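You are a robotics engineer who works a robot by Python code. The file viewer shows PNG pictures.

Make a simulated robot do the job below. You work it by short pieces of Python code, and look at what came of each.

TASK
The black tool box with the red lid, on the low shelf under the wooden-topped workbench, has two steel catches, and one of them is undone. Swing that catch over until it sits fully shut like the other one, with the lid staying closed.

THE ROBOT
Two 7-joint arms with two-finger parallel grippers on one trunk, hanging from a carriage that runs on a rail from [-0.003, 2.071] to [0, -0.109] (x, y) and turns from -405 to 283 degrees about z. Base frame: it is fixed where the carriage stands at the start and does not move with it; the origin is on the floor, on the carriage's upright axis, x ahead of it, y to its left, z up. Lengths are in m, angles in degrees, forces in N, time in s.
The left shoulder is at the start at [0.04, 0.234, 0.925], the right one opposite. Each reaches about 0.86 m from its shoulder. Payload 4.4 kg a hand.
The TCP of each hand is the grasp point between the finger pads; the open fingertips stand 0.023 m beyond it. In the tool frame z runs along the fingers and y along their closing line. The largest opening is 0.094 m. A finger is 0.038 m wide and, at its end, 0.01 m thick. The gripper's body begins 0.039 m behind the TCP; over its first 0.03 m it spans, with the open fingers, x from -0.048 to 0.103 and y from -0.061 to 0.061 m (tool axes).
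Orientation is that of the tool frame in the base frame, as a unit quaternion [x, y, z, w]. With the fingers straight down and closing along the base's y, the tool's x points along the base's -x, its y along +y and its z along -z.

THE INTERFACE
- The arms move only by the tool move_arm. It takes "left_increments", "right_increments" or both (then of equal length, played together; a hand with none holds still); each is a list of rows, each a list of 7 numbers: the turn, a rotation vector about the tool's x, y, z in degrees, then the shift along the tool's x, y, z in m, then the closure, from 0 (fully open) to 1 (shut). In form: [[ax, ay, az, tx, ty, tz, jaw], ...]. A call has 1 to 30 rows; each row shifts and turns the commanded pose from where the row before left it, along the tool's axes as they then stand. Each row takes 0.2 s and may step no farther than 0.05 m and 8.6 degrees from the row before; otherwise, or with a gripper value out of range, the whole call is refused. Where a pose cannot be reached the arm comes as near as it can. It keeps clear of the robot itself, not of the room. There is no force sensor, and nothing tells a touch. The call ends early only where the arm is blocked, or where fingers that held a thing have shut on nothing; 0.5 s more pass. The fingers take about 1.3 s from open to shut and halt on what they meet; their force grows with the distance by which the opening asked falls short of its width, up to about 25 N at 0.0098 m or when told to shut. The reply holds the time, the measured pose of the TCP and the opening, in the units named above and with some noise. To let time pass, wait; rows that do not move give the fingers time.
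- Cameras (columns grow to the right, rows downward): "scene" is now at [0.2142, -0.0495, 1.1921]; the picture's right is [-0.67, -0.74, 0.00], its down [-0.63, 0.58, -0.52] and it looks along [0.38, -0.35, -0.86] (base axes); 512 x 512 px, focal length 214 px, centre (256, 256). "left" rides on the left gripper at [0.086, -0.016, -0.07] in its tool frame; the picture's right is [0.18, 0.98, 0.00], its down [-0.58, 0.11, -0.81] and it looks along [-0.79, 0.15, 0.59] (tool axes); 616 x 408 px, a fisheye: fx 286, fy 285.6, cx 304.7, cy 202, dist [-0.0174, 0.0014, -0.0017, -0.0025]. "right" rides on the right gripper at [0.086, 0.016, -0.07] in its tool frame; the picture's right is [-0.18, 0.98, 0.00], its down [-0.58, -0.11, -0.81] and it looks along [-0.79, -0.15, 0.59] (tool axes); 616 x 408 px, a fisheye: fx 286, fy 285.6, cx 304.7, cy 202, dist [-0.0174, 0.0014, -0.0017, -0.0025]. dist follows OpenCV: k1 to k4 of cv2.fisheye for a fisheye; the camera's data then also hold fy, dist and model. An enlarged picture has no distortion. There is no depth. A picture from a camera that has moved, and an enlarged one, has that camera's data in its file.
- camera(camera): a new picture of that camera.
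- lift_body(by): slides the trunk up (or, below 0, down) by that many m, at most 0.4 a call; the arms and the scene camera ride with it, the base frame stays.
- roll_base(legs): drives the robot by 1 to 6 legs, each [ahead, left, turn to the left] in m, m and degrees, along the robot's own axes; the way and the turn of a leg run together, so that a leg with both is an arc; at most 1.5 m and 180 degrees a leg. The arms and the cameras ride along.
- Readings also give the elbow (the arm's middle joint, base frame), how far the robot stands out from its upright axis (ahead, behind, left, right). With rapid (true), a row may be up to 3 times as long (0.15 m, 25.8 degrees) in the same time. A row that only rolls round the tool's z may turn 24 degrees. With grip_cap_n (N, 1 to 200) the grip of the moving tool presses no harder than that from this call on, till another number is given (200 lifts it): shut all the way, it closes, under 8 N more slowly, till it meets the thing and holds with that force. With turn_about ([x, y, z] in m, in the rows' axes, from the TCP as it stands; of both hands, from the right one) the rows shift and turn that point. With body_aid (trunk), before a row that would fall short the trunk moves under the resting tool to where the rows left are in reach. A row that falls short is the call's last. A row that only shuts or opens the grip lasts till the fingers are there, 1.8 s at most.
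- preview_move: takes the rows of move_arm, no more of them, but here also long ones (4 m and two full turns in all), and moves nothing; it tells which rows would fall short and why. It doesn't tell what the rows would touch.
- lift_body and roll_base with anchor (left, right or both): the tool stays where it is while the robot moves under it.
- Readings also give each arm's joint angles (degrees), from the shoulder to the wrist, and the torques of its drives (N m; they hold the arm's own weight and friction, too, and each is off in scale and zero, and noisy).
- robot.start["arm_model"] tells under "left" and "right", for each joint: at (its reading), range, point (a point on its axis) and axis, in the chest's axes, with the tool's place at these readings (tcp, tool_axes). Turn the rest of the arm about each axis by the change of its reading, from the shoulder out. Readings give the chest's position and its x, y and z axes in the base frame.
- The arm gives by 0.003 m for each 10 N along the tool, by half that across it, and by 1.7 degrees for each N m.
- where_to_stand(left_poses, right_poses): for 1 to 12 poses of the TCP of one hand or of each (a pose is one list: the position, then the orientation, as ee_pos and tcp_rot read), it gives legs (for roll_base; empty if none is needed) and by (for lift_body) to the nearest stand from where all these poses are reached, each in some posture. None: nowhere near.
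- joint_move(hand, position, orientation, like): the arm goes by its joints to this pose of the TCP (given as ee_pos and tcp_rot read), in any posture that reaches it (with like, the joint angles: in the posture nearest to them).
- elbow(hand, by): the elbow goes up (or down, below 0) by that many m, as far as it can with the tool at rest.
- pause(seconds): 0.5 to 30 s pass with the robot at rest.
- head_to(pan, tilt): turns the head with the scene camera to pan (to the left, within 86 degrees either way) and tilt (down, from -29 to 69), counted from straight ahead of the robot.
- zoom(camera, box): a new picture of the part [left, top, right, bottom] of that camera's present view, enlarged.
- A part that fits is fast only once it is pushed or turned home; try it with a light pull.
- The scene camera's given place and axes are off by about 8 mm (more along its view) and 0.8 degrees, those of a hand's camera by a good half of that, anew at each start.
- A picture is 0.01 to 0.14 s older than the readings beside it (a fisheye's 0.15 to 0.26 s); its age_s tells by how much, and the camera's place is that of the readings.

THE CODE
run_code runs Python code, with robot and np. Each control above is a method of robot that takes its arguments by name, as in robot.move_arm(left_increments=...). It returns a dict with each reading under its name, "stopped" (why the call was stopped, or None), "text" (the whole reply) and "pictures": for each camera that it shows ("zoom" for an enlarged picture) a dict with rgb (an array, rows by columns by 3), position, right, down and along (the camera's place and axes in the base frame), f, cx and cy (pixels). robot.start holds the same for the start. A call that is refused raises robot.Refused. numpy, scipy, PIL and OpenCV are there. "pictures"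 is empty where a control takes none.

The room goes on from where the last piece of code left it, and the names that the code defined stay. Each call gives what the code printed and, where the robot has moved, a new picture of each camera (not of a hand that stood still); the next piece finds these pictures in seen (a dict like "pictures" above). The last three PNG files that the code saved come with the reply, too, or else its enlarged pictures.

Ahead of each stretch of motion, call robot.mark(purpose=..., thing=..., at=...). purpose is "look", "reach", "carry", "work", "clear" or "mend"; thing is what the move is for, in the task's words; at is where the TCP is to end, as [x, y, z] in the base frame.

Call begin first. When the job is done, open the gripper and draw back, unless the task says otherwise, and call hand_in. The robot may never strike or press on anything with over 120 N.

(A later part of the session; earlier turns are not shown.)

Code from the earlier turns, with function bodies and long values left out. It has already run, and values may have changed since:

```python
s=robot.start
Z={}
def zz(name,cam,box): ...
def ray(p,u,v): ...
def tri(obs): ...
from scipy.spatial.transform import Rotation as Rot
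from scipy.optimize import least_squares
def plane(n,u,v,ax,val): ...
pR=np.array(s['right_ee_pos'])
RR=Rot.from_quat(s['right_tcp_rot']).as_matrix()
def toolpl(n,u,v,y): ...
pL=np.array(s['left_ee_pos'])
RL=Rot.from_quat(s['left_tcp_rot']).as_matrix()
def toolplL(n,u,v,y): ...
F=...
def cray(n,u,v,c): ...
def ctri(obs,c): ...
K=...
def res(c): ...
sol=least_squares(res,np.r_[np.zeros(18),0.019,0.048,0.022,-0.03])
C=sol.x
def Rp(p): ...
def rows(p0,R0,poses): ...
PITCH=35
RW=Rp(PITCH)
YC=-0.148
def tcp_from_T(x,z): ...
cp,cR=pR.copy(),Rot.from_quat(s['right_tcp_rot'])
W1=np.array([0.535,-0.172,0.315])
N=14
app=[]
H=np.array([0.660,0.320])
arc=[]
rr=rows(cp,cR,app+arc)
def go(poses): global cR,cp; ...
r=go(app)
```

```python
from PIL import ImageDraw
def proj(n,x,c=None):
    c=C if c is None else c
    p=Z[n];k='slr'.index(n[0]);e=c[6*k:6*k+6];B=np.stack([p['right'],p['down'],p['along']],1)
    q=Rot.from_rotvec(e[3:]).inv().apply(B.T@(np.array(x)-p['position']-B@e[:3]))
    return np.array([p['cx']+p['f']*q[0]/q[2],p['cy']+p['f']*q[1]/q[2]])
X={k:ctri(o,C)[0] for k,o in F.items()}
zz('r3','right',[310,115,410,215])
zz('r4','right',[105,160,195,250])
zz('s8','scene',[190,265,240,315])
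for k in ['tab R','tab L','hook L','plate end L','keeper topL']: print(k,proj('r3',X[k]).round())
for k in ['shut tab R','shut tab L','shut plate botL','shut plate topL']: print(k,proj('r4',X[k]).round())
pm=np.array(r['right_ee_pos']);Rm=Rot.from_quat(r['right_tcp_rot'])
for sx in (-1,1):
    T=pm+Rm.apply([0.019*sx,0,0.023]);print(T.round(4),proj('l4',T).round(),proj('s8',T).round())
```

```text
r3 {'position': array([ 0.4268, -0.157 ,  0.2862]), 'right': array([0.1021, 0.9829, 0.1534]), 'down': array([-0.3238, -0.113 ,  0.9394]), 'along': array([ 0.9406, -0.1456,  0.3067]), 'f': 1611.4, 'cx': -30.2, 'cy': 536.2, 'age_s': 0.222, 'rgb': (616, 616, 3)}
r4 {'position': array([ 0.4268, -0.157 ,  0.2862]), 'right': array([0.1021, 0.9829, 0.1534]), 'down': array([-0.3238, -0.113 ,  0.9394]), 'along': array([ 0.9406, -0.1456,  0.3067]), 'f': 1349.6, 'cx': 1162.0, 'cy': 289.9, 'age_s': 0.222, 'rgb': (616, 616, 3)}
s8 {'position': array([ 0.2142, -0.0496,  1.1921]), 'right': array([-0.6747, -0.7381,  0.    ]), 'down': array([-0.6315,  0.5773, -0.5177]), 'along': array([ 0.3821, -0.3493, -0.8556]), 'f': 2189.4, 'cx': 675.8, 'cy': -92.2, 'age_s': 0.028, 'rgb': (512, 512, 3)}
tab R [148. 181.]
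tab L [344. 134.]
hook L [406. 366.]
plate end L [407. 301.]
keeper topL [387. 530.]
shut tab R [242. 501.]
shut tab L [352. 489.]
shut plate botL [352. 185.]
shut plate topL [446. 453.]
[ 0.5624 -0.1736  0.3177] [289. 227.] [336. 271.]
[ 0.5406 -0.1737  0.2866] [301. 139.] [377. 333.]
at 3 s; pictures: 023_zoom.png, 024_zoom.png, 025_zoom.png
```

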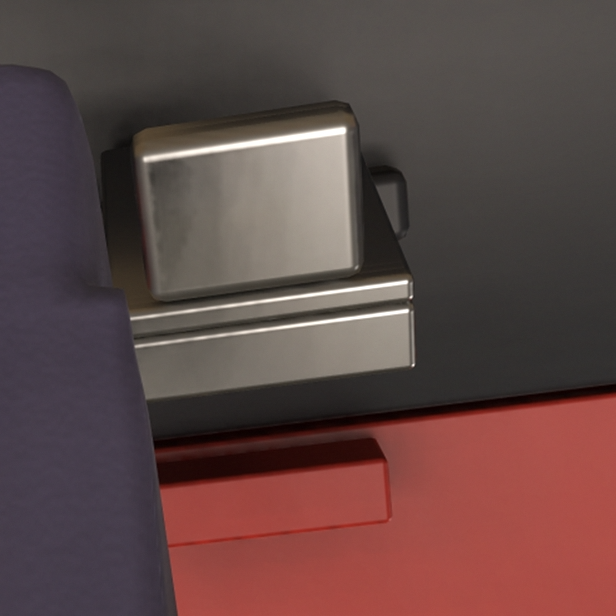

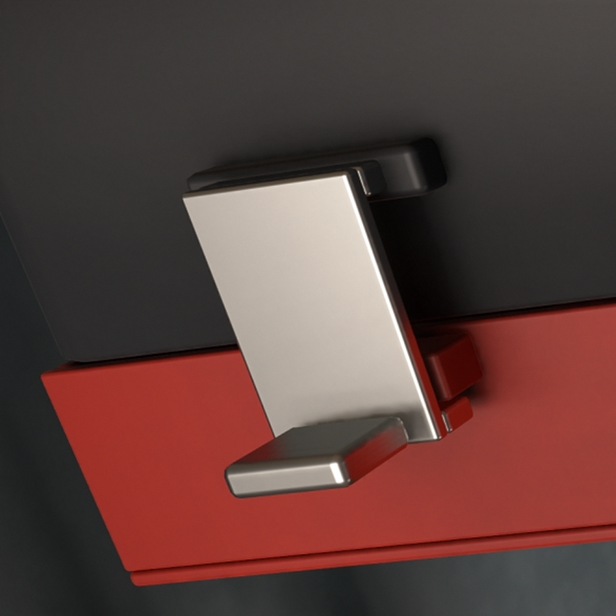

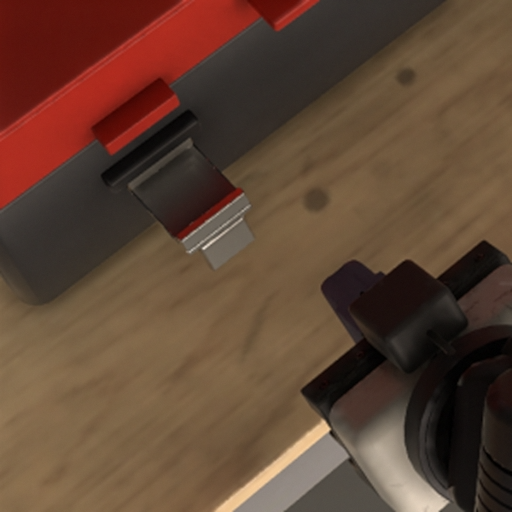

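```python
zt=np.array([np.cos(np.radians(PITCH)),-np.sin(np.radians(PITCH))])
def T_of(th):
    c,s_=np.cos(np.radians(th)),np.sin(np.radians(th));M=np.array([[c,-s_],[s_,c]])
    return H+M@np.array([-0.030,0.048])+0.015*zt if th>55 else H+M@np.array([-0.030,0.0415])+0.0085*zt
pre=[]
for x,y,z in [(0.568,-0.168,0.313),(0.576,-0.160,0.304),(0.587,-0.152,0.296),(0.599,YC,0.2915),(0.611,YC,0.290),(0.618,YC,0.290)]:
    p=tcp_from_T(x,z);p[1]=y;pre.append((p,RW,1))
robot.mark(purpose='reach',thing='the undone steel catch of the tool box',at=list(map(float,pre[-1][0])))
r=go(pre)
sw=[(tcp_from_T(*T_of(t)),RW,1) for t in [75,69,62,55,48,41,34,27,21,16,12,8,5,2]]
robot.mark(purpose='work',thing='the undone steel catch of the tool box',at=list(map(float,sw[-1][0])))
r=go(sw)
zz('s9','scene',[165,210,265,310])
zz('l5','left',[70,60,170,160])
zz('r5','right',[220,90,400,270])
```

```text
time_s: 4.7
left_ee_pos: [0.4762, 0.0747, 0.5644]
left_tcp_rot: [0.0, 1.0, 0.0, 0.0]
left_gripper_width: 0.094
left_joint angles: [29.9, 9.7, -38.7, 98.6, 28.0, -115.0, 44.4]
left_joint torques: [16.58, -2.54, 2.6, 6.37, 0.36, -0.31, -0.16]
left_elbow: [0.2465, 0.2781, 0.6103]
right_ee_pos: [0.5908, -0.1484, 0.2873]
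right_tcp_rot: [-0.001, 0.888, 0.001, 0.461]
right_gripper_width: 0.0003
right_joint angles: [22.6, -5.2, -8.3, 32.1, -86.8, -8.5, 91.0]
right_joint torques: [13.86, -3.48, 0.11, 5.44, 0.07, -0.11, -0.02]
right_elbow: [0.2086, -0.1947, 0.5943]
right joints allow a turn about the tool's z of: [80.0, -320.0]
trunk travel left (down, up): [-0.062, 0.708]
robot x, y, heading: [0.0013, -0.0009, 0.0]
stands out: [0.619, 0.094, 0.35, 0.297]
chest position: [-0.0002, -0.0006, 0.9264]
chest axes: [[1.0, 0.0, 0.0003], [0.0, 1.0, 0.0], [-0.0003, 0.0, 1.0]]
head pan, tilt: [-42.4, 58.8]
cmd [ 0.5883 -0.148   0.2876] [0.    0.887 0.    0.462]
time_s: 8.0
left_ee_pos: [0.4757, 0.0747, 0.5642]
left_tcp_rot: [0.0, 1.0, 0.0, 0.0]
left_gripper_width: 0.094
left_joint angles: [29.9, 9.7, -38.7, 98.6, 28.0, -115.0, 44.4]
left_joint torques: [16.86, -2.21, 2.41, 6.48, 0.28, -0.29, -0.12]
left_elbow: [0.2484, 0.2795, 0.6145]
right_ee_pos: [0.6078, -0.1486, 0.3544]
right_tcp_rot: [-0.001, 0.888, 0.001, 0.461]
right_gripper_width: 0.0003
right_joint angles: [18.8, 1.7, -21.7, 54.4, -30.2, -22.6, 47.0]
right_joint torques: [12.98, -1.68, 0.79, 6.64, -0.01, 0.49, -0.07]
right_elbow: [0.1882, -0.2327, 0.5792]
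right joints allow a turn about the tool's z of: [70.0, -320.0]
trunk travel left (down, up): [-0.062, 0.708]
robot x, y, heading: [0.0013, -0.0009, 0.0]
stands out: [0.637, 0.094, 0.35, 0.303]
chest position: [-0.0006, -0.0007, 0.9263]
chest axes: [[1.0, 0.0, 0.0], [0.0, 1.0, -0.0001], [0.0, 0.0001, 1.0]]
head pan, tilt: [-42.4, 58.8]
cmd [ 0.6058 -0.148   0.3532] [0.    0.887 0.    0.462]
s9 {'position': array([ 0.2142, -0.0496,  1.1921]), 'right': array([-0.6747, -0.7381,  0.    ]), 'down': array([-0.6315,  0.5773, -0.5176]), 'along': array([ 0.382 , -0.3493, -0.8556]), 'f': 1094.7, 'cx': 465.9, 'cy': 235.5, 'age_s': 0.015, 'rgb': (512, 512, 3)}
l5 {'position': array([0.3896, 0.0574, 0.6328]), 'right': array([-1.836e-01,  9.830e-01, -6.000e-04]), 'down': array([0.5814, 0.1091, 0.8062]), 'along': array([ 0.7926,  0.1478, -0.5916]), 'f': 817.1, 'cx': 1037.5, 'cy': 688.0, 'age_s': 0.182, 'rgb': (616, 616, 3)}
r5 {'position': array([ 0.4992, -0.1324,  0.3255]), 'right': array([0.1032, 0.9828, 0.1532]), 'down': array([-0.3249, -0.1122,  0.9391]), 'along': array([ 0.9401, -0.1467,  0.3076]), 'f': 889.8, 'cx': 288.1, 'cy': 387.9, 'age_s': 0.209, 'rgb': (616, 616, 3)}
at 8 s; pictures: scene, right, 028_zoom.png, 029_zoom.png, 030_zoom.png
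```

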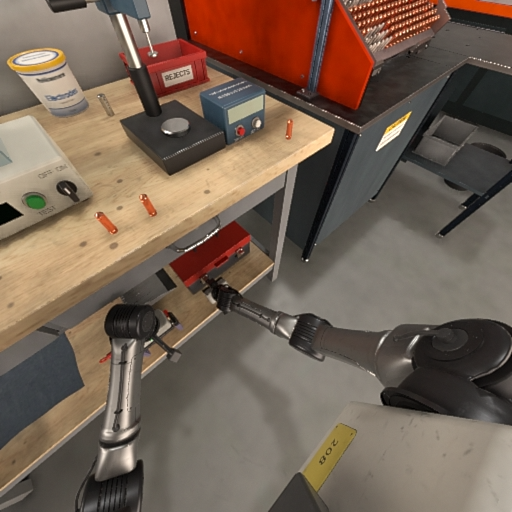

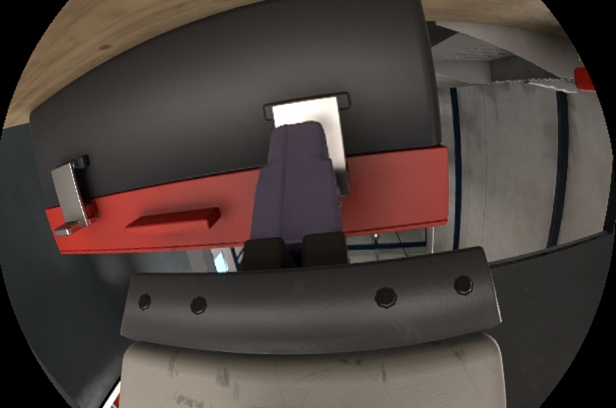

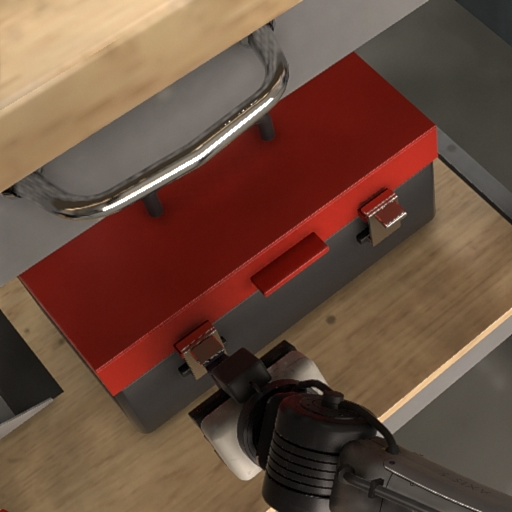

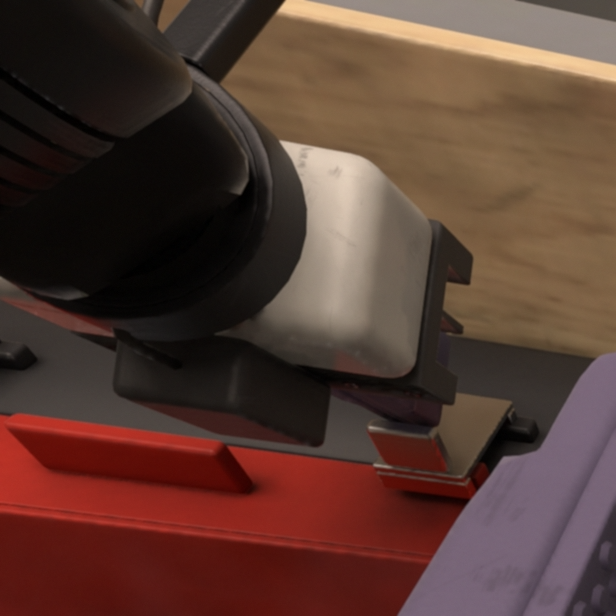

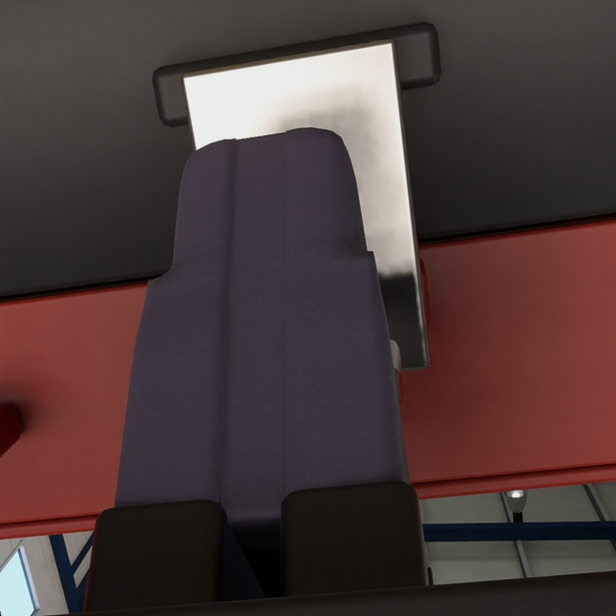

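```python
zz('s10','scene',[185,257,225,297])
zz('l6','left',[110,100,160,150])
zz('s11','scene',[220,232,260,272])
dy=np.array([0.0005,0.199,0])
for k in ['shut tab R','shut tab L','shut plate botL','shut plate topL','shut plate topR']: print(k,proj('s10',X[k]+dy).round(),proj('l6',X[k]+dy).round(),proj('r5',X[k]+dy).round())
```

```text
s10 {'position': array([ 0.2142, -0.0496,  1.1921]), 'right': array([-0.6747, -0.7381,  0.    ]), 'down': array([-0.6315,  0.5773, -0.5176]), 'along': array([ 0.382 , -0.3493, -0.8556]), 'f': 2736.7, 'cx': 908.8, 'cy': -12.8, 'age_s': 0.015, 'rgb': (512, 512, 3)}
l6 {'position': array([0.3896, 0.0574, 0.6328]), 'right': array([-1.836e-01,  9.830e-01, -6.000e-04]), 'down': array([0.5814, 0.1091, 0.8062]), 'along': array([ 0.7926,  0.1478, -0.5916]), 'f': 2011.2, 'cx': 1751.3, 'cy': 971.6, 'age_s': 0.182, 'rgb': (616, 616, 3)}
s11 {'position': array([ 0.2142, -0.0496,  1.1921]), 'right': array([-0.6747, -0.7381,  0.    ]), 'down': array([-0.6315,  0.5773, -0.5176]), 'along': array([ 0.382 , -0.3493, -0.8556]), 'f': 2736.7, 'cx': 460.8, 'cy': 307.2, 'age_s': 0.015, 'rgb': (512, 512, 3)}
shut tab R [306. 271.] [101. 331.] [244. 415.]
shut tab L [251. 311.] [253. 354.] [383. 398.]
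shut plate botL [238. 345.] [450. 268.] [379.  46.]
shut plate topL [204. 283.] [331. 457.] [419. 371.]
shut plate topR [286. 223.] [111. 424.] [229. 390.]
at 8 s; pictures: 032_zoom.png, 033_zoom.png, 034_zoom.png
```

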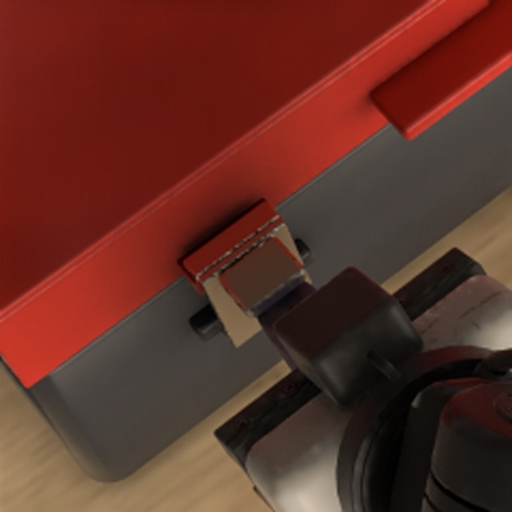

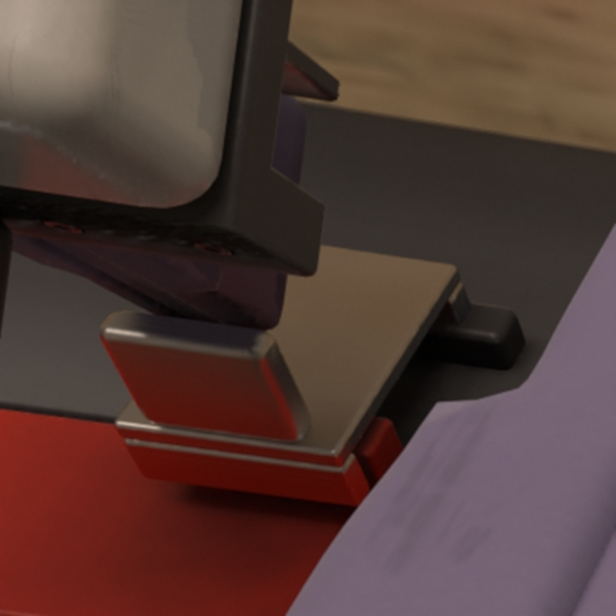

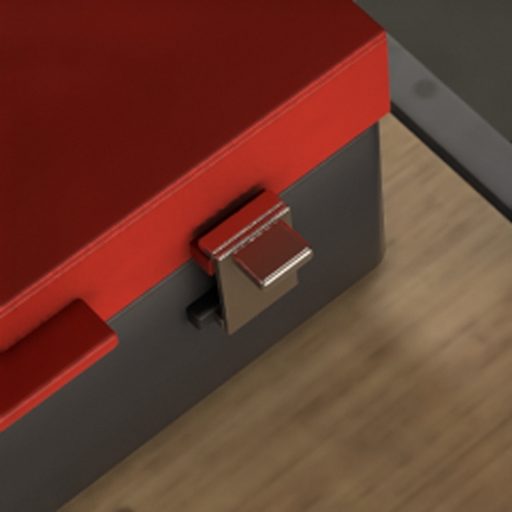

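```python
a,e1=ctri([('s10',201,281),('l6',333,455),('r5',423,367)],C)
b,e2=ctri([('s10',237,347),('l6',453,265),('r5',392,42)],C)
print(a.round(4),b.round(4),np.abs(e1).max(),np.abs(e2).max(),'tilt',np.degrees(np.arctan2(b[0]-a[0],a[2]-b[2])))
a2,b2=X['shut plate topL'],X['shut plate botL'];print(a2.round(4),b2.round(4),'other tilt',np.degrees(np.arctan2(b2[0]-a2[0],a2[2]-b2[2])))
print(ctri([('s10',303,268),('l6',104,331)],C)[0].round(4),X['shut tab R'].round(4))
```

```text
[ 0.649  -0.1312  0.3693] [ 0.6481 -0.1309  0.3169] 0.0005042422058038168 0.0008721461109036735 tilt -1.0414911931077084
[ 0.6479 -0.3305  0.3698] [ 0.6482 -0.3311  0.3169] other tilt 0.32413128815280007
[ 0.6318 -0.1598  0.3663] [ 0.6296 -0.3582  0.3676]
at 8 s; pictures: none, as the robot has not moved
```

```python
p0=cp.copy()
back=[(p0+np.array([dx,0,dz]),RW,j) for dx,dz,j in [(-0.006,-0.002,1),(-0.018,-0.003,1),(-0.036,-0.001,0.85),(-0.06,0.005,0.65),(-0.085,0.014,0.45),(-0.108,0.024,0.25),(-0.124,0.032,0.1),(-0.13,0.035,0)]]
robot.mark(purpose='clear',thing='the shut steel catch of the tool box',at=list(map(float,back[-1][0])))
r=go(back)
zz('s12','scene',[165,210,265,310])
zz('s13','scene',[185,257,225,297])
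zz('l7','left',[110,100,160,150])
```

```text
time_s: 10.0
left_ee_pos: [0.4758, 0.0748, 0.5643]
left_tcp_rot: [0.0, 1.0, 0.0, 0.0]
left_gripper_width: 0.094
left_joint angles: [29.9, 9.7, -38.7, 98.6, 28.0, -115.0, 44.4]
left_joint torques: [16.83, -2.01, 2.42, 6.59, 0.27, -0.28, -0.11]
left_elbow: [0.2484, 0.2795, 0.6145]
right_ee_pos: [0.4759, -0.1461, 0.3888]
right_tcp_rot: [-0.002, 0.887, 0.001, 0.462]
right_gripper_width: 0.0941
right_joint angles: [-2.9, 7.9, -24.2, 89.0, -28.5, -35.6, 43.4]
right_joint torques: [7.19, -1.57, 1.07, 6.71, -0.2, 0.72, 0.0]
right_elbow: [0.0484, -0.2751, 0.5492]
right joints allow a turn about the tool's z of: [70.0, -310.0]
trunk travel left (down, up): [-0.062, 0.708]
robot x, y, heading: [0.0013, -0.0009, 0.0]
stands out: [0.532, 0.094, 0.35, 0.343]
chest position: [-0.0005, -0.0006, 0.9261]
chest axes: [[1.0, 0.0, 0.0001], [0.0, 1.0, 0.0], [-0.0001, 0.0, 1.0]]
head pan, tilt: [-42.4, 58.8]
cmd [ 0.4758 -0.148   0.3882] [0.    0.887 0.    0.462]
s12 {'position': array([ 0.2143, -0.0495,  1.1919]), 'right': array([-6.747e-01, -7.381e-01, -1.000e-04]), 'down': array([-0.6315,  0.5773, -0.5177]), 'along': array([ 0.3821, -0.3492, -0.8556]), 'f': 1094.7, 'cx': 465.9, 'cy': 235.5, 'age_s': 0.019, 'rgb': (512, 512, 3)}
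s13 {'position': array([ 0.2143, -0.0495,  1.1919]), 'right': array([-6.747e-01, -7.381e-01, -1.000e-04]), 'down': array([-0.6315,  0.5773, -0.5177]), 'along': array([ 0.3821, -0.3492, -0.8556]), 'f': 2736.7, 'cx': 908.8, 'cy': -12.8, 'age_s': 0.019, 'rgb': (512, 512, 3)}
l7 {'position': array([0.3898, 0.0575, 0.6329]), 'right': array([-1.837e-01,  9.830e-01, -6.000e-04]), 'down': array([0.5813, 0.1091, 0.8063]), 'along': array([ 0.7926,  0.1478, -0.5915]), 'f': 2011.2, 'cx': 1751.3, 'cy': 971.6, 'age_s': 0.187, 'rgb': (616, 616, 3)}
at 10 s; pictures: scene, right, 036_zoom.png, 037_zoom.png, 038_zoom.png
```

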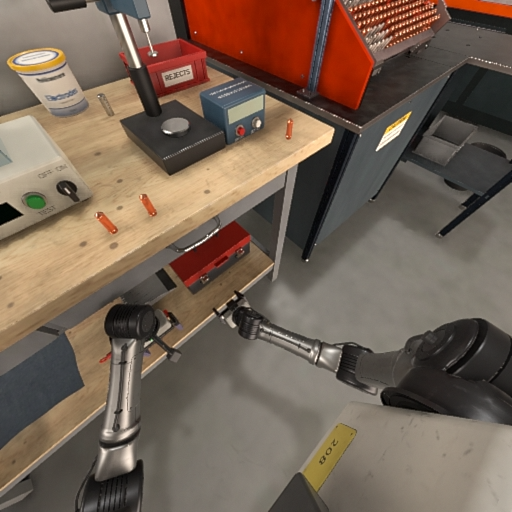

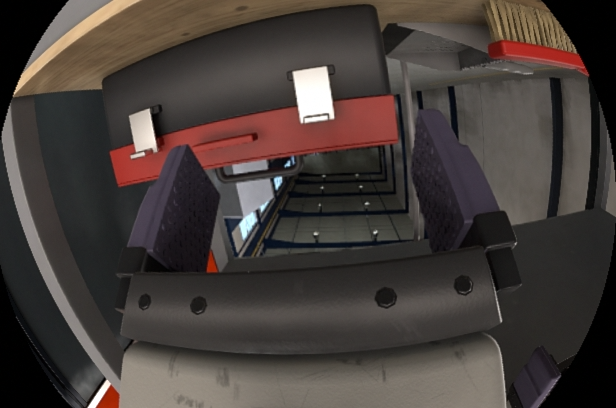

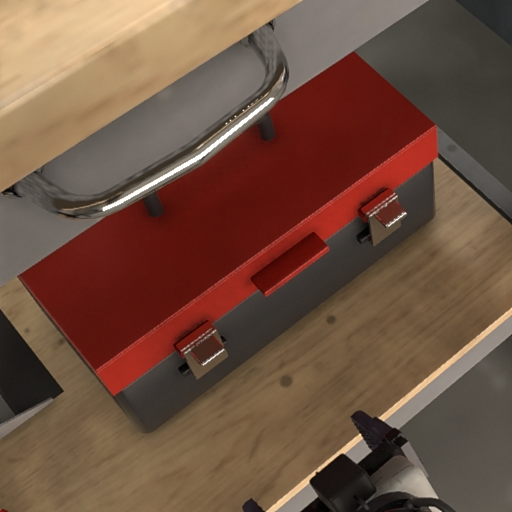

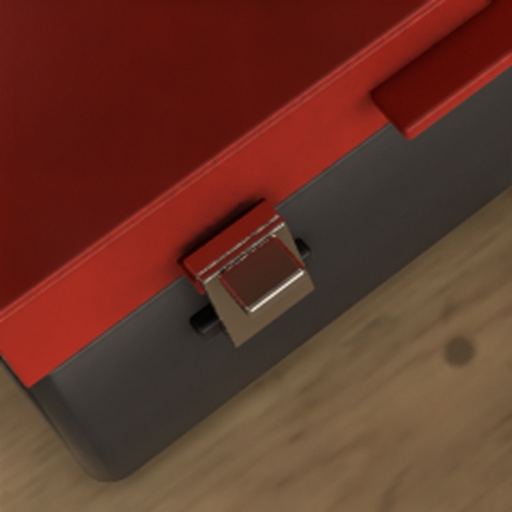

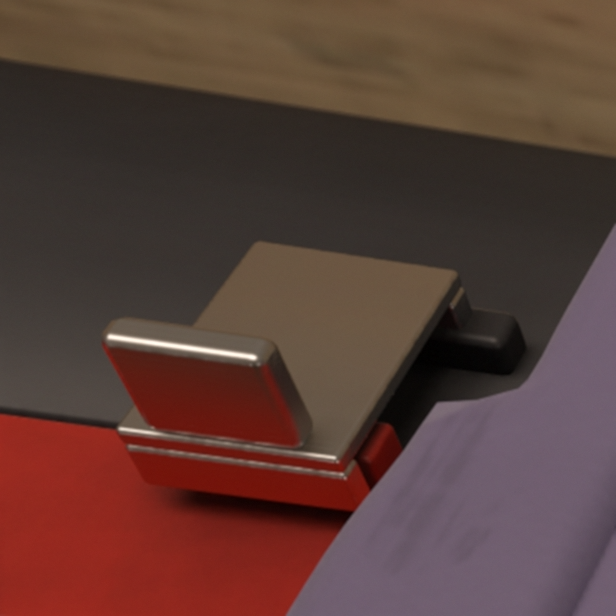

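Request:
hand_in()

```text
Handed in.
```

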